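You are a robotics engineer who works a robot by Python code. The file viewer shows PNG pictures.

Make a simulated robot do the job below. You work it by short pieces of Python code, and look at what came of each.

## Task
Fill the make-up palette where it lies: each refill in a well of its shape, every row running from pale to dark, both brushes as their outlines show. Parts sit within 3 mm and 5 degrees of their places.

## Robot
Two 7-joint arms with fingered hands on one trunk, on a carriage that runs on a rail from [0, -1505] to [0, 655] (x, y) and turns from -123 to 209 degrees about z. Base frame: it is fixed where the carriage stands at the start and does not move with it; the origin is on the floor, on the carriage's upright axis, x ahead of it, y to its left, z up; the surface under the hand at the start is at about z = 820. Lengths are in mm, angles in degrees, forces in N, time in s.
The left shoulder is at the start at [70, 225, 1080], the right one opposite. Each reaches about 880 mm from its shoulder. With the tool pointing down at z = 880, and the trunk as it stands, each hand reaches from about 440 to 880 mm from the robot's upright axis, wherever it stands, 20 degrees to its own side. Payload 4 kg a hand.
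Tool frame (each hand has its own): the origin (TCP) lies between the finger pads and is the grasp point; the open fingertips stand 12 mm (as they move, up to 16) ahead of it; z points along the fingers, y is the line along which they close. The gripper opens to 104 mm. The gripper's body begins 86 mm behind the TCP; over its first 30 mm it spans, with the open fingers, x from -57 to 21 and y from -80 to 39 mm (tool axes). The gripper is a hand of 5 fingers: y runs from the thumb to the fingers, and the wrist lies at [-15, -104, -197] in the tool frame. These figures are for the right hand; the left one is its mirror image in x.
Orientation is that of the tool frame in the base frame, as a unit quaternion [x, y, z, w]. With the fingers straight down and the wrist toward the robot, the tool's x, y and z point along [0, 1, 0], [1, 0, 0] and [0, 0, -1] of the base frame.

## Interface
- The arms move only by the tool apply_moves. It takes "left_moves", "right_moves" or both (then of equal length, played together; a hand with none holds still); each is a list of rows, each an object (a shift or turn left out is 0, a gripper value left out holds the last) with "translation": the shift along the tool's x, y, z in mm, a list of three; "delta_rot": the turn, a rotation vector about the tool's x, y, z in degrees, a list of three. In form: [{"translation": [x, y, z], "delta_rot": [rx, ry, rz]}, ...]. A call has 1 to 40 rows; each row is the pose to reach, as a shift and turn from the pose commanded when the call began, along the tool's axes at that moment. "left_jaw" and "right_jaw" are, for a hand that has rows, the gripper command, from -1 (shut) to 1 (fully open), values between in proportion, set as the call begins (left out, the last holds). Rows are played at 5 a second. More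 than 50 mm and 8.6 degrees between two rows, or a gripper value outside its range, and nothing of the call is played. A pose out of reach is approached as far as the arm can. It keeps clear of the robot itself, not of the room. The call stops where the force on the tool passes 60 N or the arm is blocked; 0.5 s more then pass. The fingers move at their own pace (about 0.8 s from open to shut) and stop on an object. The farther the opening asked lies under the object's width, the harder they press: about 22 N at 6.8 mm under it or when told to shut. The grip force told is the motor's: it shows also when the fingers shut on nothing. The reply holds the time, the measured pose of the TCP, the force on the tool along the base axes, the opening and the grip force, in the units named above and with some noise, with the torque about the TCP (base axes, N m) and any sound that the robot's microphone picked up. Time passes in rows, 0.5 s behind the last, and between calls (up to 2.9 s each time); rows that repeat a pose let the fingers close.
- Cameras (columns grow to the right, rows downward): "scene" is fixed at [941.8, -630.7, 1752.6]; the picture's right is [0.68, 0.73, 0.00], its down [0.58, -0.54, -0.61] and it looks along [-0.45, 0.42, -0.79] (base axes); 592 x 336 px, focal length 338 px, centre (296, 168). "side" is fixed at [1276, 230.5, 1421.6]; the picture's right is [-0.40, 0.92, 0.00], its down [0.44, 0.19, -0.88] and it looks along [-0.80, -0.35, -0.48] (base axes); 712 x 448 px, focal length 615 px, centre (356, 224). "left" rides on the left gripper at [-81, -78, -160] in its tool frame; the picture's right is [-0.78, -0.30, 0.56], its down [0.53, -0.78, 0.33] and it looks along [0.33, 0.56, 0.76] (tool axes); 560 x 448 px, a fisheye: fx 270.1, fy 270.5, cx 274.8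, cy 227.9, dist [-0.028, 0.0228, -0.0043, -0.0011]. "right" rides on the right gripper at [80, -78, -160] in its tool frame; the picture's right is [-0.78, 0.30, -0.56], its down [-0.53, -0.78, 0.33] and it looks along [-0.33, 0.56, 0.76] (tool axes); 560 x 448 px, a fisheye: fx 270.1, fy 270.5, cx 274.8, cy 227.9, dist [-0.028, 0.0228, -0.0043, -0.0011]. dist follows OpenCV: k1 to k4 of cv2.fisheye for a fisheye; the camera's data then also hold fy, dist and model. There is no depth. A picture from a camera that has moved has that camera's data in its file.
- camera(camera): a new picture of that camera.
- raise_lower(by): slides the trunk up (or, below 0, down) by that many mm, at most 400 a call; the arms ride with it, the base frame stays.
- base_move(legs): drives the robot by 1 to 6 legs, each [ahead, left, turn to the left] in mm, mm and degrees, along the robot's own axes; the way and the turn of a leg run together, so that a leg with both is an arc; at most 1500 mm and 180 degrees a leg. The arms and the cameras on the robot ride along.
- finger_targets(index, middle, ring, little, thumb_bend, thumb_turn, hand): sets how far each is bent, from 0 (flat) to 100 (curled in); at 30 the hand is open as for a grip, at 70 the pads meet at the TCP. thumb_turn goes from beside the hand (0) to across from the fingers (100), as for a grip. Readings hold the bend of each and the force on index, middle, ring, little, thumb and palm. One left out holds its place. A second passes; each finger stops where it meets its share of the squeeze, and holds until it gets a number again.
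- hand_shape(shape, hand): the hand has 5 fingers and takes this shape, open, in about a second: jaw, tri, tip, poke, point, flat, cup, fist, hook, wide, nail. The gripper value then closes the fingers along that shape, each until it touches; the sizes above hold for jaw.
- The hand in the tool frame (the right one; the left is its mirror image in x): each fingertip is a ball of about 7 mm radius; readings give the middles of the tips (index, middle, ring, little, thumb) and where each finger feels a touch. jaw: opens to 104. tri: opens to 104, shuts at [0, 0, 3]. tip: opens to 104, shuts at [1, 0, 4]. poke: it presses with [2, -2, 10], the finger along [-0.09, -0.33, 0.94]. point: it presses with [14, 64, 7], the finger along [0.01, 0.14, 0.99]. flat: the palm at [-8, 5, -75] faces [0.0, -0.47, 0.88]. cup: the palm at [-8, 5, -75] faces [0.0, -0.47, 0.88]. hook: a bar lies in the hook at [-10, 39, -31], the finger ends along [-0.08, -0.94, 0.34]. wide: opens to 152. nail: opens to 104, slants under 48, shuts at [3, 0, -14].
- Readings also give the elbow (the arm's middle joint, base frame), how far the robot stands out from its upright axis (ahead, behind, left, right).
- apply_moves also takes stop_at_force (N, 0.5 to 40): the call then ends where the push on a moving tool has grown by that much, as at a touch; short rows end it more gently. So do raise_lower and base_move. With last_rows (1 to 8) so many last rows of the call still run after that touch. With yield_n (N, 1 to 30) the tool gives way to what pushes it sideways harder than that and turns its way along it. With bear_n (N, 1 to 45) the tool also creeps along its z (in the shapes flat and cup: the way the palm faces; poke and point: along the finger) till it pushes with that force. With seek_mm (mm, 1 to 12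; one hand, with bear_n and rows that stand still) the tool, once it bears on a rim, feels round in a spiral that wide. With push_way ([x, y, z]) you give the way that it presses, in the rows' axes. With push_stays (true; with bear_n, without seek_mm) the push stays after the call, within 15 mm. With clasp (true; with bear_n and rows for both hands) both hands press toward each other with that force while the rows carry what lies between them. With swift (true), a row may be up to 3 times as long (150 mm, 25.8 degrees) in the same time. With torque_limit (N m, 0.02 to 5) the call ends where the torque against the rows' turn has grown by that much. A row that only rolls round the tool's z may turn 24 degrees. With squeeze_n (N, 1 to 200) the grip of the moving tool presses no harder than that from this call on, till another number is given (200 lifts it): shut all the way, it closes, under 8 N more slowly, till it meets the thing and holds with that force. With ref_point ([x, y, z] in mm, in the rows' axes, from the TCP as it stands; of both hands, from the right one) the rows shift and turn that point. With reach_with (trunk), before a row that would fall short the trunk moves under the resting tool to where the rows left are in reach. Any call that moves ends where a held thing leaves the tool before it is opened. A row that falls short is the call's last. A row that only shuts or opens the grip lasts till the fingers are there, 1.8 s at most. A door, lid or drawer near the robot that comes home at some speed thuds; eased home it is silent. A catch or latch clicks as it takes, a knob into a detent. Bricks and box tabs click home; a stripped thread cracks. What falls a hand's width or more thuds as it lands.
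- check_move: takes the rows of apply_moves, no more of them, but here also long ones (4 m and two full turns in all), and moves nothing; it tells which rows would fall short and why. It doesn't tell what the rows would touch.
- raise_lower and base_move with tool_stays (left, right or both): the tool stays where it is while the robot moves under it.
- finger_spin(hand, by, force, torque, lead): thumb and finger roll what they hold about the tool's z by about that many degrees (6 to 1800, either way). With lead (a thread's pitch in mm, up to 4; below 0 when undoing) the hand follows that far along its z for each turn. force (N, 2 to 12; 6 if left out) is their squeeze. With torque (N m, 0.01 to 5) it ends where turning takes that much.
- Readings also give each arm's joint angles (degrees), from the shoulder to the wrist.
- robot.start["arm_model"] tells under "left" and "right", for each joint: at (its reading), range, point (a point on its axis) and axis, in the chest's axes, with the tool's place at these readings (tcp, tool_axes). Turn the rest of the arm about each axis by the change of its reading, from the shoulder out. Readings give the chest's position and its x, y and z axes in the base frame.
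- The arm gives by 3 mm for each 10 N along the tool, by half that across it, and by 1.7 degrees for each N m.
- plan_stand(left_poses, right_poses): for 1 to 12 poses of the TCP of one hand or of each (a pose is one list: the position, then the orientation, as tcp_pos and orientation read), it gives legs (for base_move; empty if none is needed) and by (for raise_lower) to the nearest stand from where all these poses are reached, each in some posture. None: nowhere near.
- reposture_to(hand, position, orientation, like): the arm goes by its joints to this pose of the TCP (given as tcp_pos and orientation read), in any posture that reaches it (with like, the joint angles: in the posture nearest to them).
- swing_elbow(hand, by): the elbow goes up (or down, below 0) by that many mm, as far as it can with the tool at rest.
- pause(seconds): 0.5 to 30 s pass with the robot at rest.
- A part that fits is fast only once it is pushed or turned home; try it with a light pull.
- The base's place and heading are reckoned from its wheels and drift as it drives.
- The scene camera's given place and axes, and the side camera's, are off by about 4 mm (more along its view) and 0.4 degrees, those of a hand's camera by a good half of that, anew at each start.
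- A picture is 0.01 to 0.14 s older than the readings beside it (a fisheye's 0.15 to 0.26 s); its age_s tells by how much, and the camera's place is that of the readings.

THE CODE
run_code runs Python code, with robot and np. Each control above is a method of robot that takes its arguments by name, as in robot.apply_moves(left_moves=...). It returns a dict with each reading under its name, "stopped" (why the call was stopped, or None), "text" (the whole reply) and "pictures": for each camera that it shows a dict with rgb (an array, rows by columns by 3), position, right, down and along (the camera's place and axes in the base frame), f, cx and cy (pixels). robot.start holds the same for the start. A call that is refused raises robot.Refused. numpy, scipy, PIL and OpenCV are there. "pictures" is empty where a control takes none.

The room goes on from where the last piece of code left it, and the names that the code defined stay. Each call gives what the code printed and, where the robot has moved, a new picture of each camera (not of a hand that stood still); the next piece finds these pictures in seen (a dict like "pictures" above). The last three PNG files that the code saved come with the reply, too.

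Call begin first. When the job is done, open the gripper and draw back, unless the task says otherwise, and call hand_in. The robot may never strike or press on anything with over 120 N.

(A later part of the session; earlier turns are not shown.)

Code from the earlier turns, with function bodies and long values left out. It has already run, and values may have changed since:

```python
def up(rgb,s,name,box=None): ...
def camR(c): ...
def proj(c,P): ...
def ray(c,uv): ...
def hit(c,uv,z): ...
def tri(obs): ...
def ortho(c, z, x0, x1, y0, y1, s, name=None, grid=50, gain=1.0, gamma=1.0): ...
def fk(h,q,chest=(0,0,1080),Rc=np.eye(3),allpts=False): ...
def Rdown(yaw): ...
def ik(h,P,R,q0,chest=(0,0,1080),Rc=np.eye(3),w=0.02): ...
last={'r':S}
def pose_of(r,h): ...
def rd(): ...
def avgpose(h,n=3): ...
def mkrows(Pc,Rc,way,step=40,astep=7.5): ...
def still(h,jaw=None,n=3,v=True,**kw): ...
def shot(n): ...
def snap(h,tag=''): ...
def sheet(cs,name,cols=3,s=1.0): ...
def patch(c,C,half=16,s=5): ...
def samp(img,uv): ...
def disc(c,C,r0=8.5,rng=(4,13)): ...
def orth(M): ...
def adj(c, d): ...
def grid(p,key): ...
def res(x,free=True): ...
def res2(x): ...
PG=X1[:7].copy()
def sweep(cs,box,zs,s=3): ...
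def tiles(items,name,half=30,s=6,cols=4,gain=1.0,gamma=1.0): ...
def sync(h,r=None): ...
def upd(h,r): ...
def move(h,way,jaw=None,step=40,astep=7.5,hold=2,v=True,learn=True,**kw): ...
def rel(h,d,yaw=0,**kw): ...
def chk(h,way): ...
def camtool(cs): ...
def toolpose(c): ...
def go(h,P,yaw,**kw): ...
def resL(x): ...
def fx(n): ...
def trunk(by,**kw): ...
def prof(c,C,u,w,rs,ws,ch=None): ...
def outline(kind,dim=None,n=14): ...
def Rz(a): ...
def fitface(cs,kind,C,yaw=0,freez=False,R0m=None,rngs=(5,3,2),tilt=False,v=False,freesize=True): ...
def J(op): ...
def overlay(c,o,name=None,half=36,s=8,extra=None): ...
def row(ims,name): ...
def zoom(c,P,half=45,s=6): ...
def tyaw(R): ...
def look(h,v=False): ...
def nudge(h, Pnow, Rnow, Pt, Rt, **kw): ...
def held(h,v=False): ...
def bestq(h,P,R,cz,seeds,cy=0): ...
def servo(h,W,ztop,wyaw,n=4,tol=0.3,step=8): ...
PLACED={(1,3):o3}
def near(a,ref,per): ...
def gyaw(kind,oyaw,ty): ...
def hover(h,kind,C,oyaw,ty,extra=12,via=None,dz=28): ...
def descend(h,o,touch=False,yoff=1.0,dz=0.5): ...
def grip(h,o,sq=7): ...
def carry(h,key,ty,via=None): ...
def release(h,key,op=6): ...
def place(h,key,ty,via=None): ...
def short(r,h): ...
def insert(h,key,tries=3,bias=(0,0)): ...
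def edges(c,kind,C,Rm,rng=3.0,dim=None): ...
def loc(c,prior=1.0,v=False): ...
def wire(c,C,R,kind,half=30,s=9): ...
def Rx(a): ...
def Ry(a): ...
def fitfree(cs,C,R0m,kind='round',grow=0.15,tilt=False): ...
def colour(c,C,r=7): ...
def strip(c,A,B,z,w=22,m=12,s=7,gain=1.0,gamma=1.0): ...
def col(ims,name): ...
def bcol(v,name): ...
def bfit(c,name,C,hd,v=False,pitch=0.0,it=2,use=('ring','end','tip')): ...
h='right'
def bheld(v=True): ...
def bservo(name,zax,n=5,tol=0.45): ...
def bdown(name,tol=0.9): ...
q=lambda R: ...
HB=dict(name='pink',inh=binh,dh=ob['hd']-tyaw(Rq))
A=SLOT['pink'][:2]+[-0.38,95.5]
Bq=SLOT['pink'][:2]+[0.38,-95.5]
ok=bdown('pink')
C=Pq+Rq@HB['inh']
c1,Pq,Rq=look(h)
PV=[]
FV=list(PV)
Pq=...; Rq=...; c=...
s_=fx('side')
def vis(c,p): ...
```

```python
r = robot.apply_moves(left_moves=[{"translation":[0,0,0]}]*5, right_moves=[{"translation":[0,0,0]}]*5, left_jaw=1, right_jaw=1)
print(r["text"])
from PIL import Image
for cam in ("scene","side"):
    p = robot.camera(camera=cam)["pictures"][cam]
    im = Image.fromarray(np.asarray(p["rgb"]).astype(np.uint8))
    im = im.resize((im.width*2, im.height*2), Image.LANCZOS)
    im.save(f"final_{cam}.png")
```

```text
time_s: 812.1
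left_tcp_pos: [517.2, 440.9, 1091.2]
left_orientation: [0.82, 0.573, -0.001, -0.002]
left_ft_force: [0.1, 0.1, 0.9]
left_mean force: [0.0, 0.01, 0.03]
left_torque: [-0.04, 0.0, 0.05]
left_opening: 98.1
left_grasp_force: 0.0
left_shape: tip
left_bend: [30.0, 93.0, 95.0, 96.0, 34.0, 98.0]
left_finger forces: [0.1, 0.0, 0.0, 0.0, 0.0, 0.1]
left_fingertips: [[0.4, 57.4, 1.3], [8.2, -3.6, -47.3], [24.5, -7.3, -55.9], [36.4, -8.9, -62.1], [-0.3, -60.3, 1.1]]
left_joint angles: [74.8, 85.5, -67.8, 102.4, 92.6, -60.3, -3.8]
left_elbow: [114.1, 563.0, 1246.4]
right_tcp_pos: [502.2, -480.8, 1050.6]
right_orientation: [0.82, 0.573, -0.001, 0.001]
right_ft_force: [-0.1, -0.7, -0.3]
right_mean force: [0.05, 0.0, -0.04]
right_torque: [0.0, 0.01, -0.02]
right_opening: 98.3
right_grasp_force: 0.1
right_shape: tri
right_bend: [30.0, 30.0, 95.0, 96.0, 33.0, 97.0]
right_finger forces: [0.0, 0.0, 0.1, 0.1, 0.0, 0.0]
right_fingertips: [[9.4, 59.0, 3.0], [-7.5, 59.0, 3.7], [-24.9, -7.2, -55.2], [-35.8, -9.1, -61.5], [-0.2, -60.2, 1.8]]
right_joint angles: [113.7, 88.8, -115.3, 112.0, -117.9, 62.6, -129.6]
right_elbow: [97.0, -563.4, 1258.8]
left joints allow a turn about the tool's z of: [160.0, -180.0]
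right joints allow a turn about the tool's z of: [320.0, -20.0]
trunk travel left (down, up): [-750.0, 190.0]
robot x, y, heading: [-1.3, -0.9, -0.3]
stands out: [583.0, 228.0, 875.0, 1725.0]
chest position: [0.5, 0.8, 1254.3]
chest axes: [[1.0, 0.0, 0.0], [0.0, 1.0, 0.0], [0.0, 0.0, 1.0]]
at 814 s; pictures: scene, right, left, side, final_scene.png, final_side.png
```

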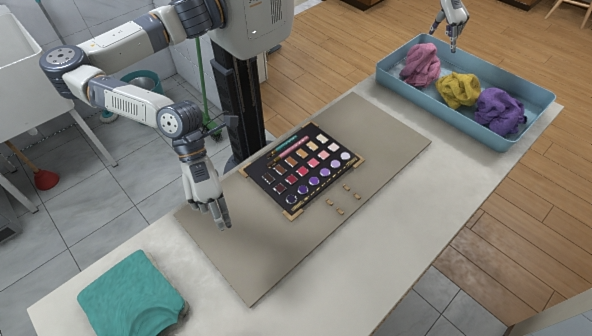

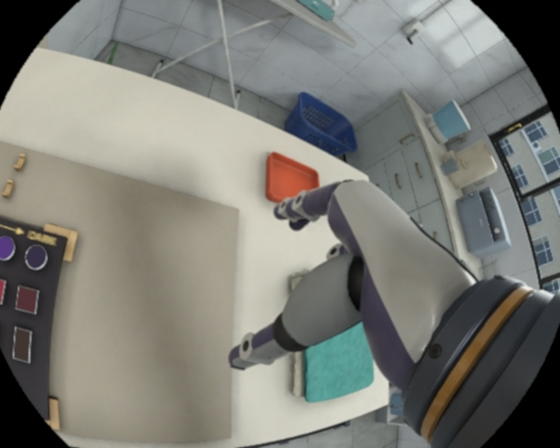

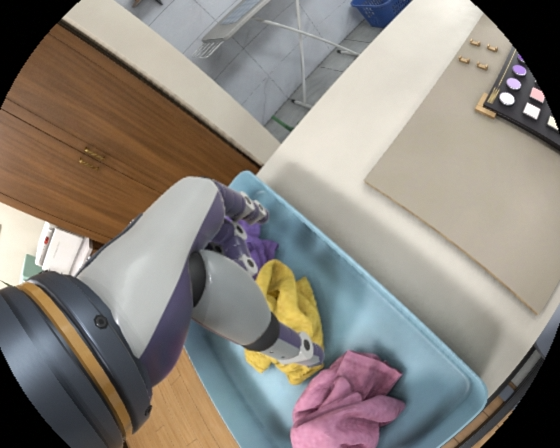

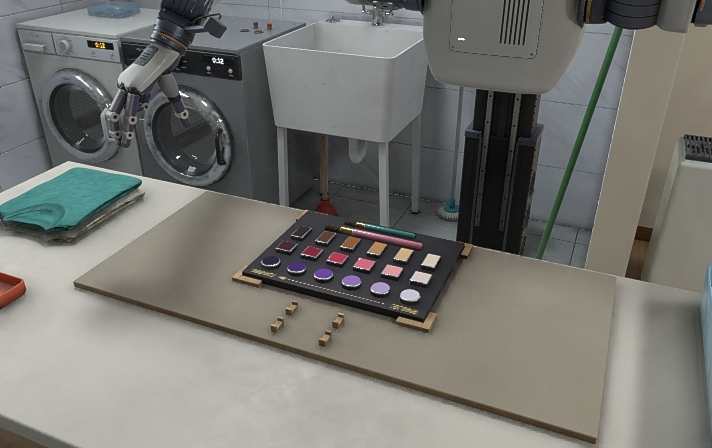

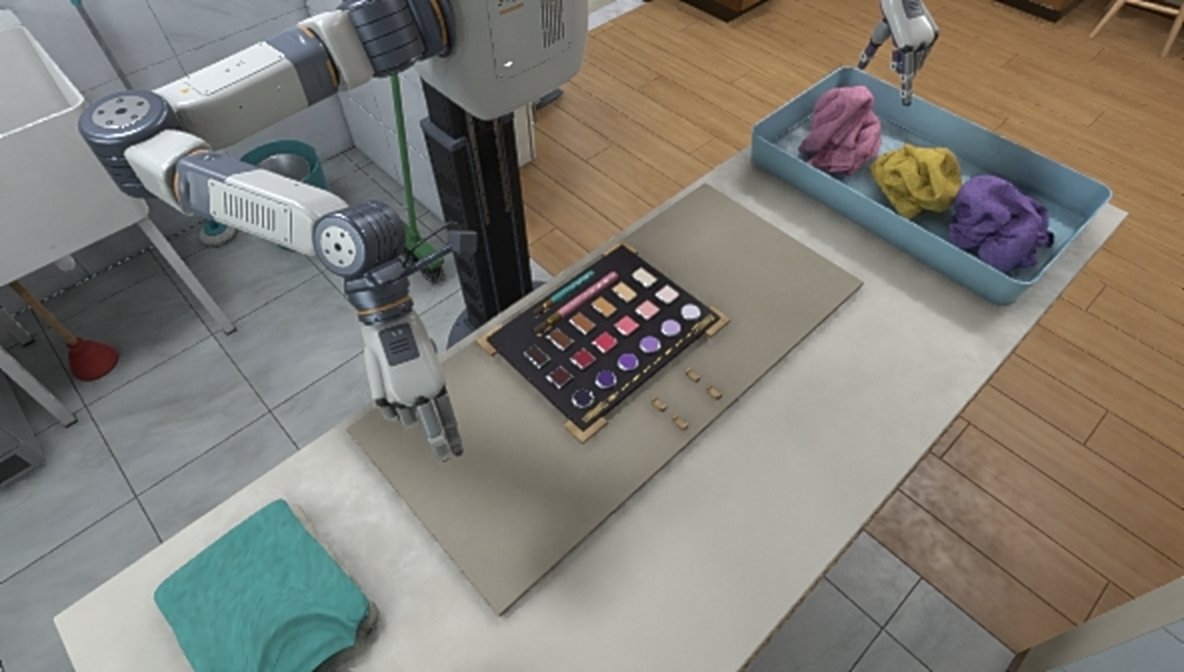

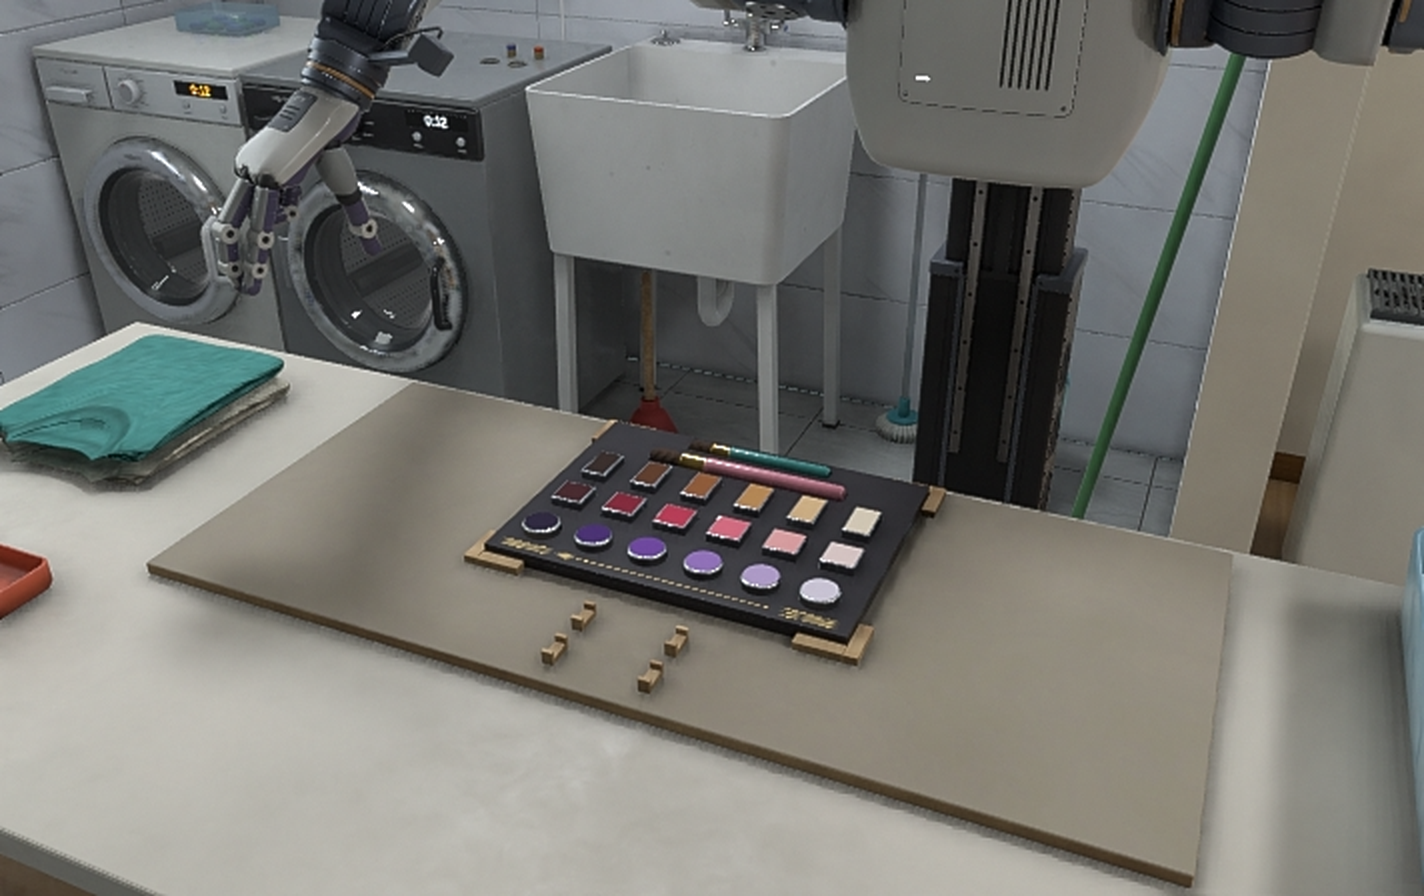

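Request:
hand_in()

```text
Handed in.
```

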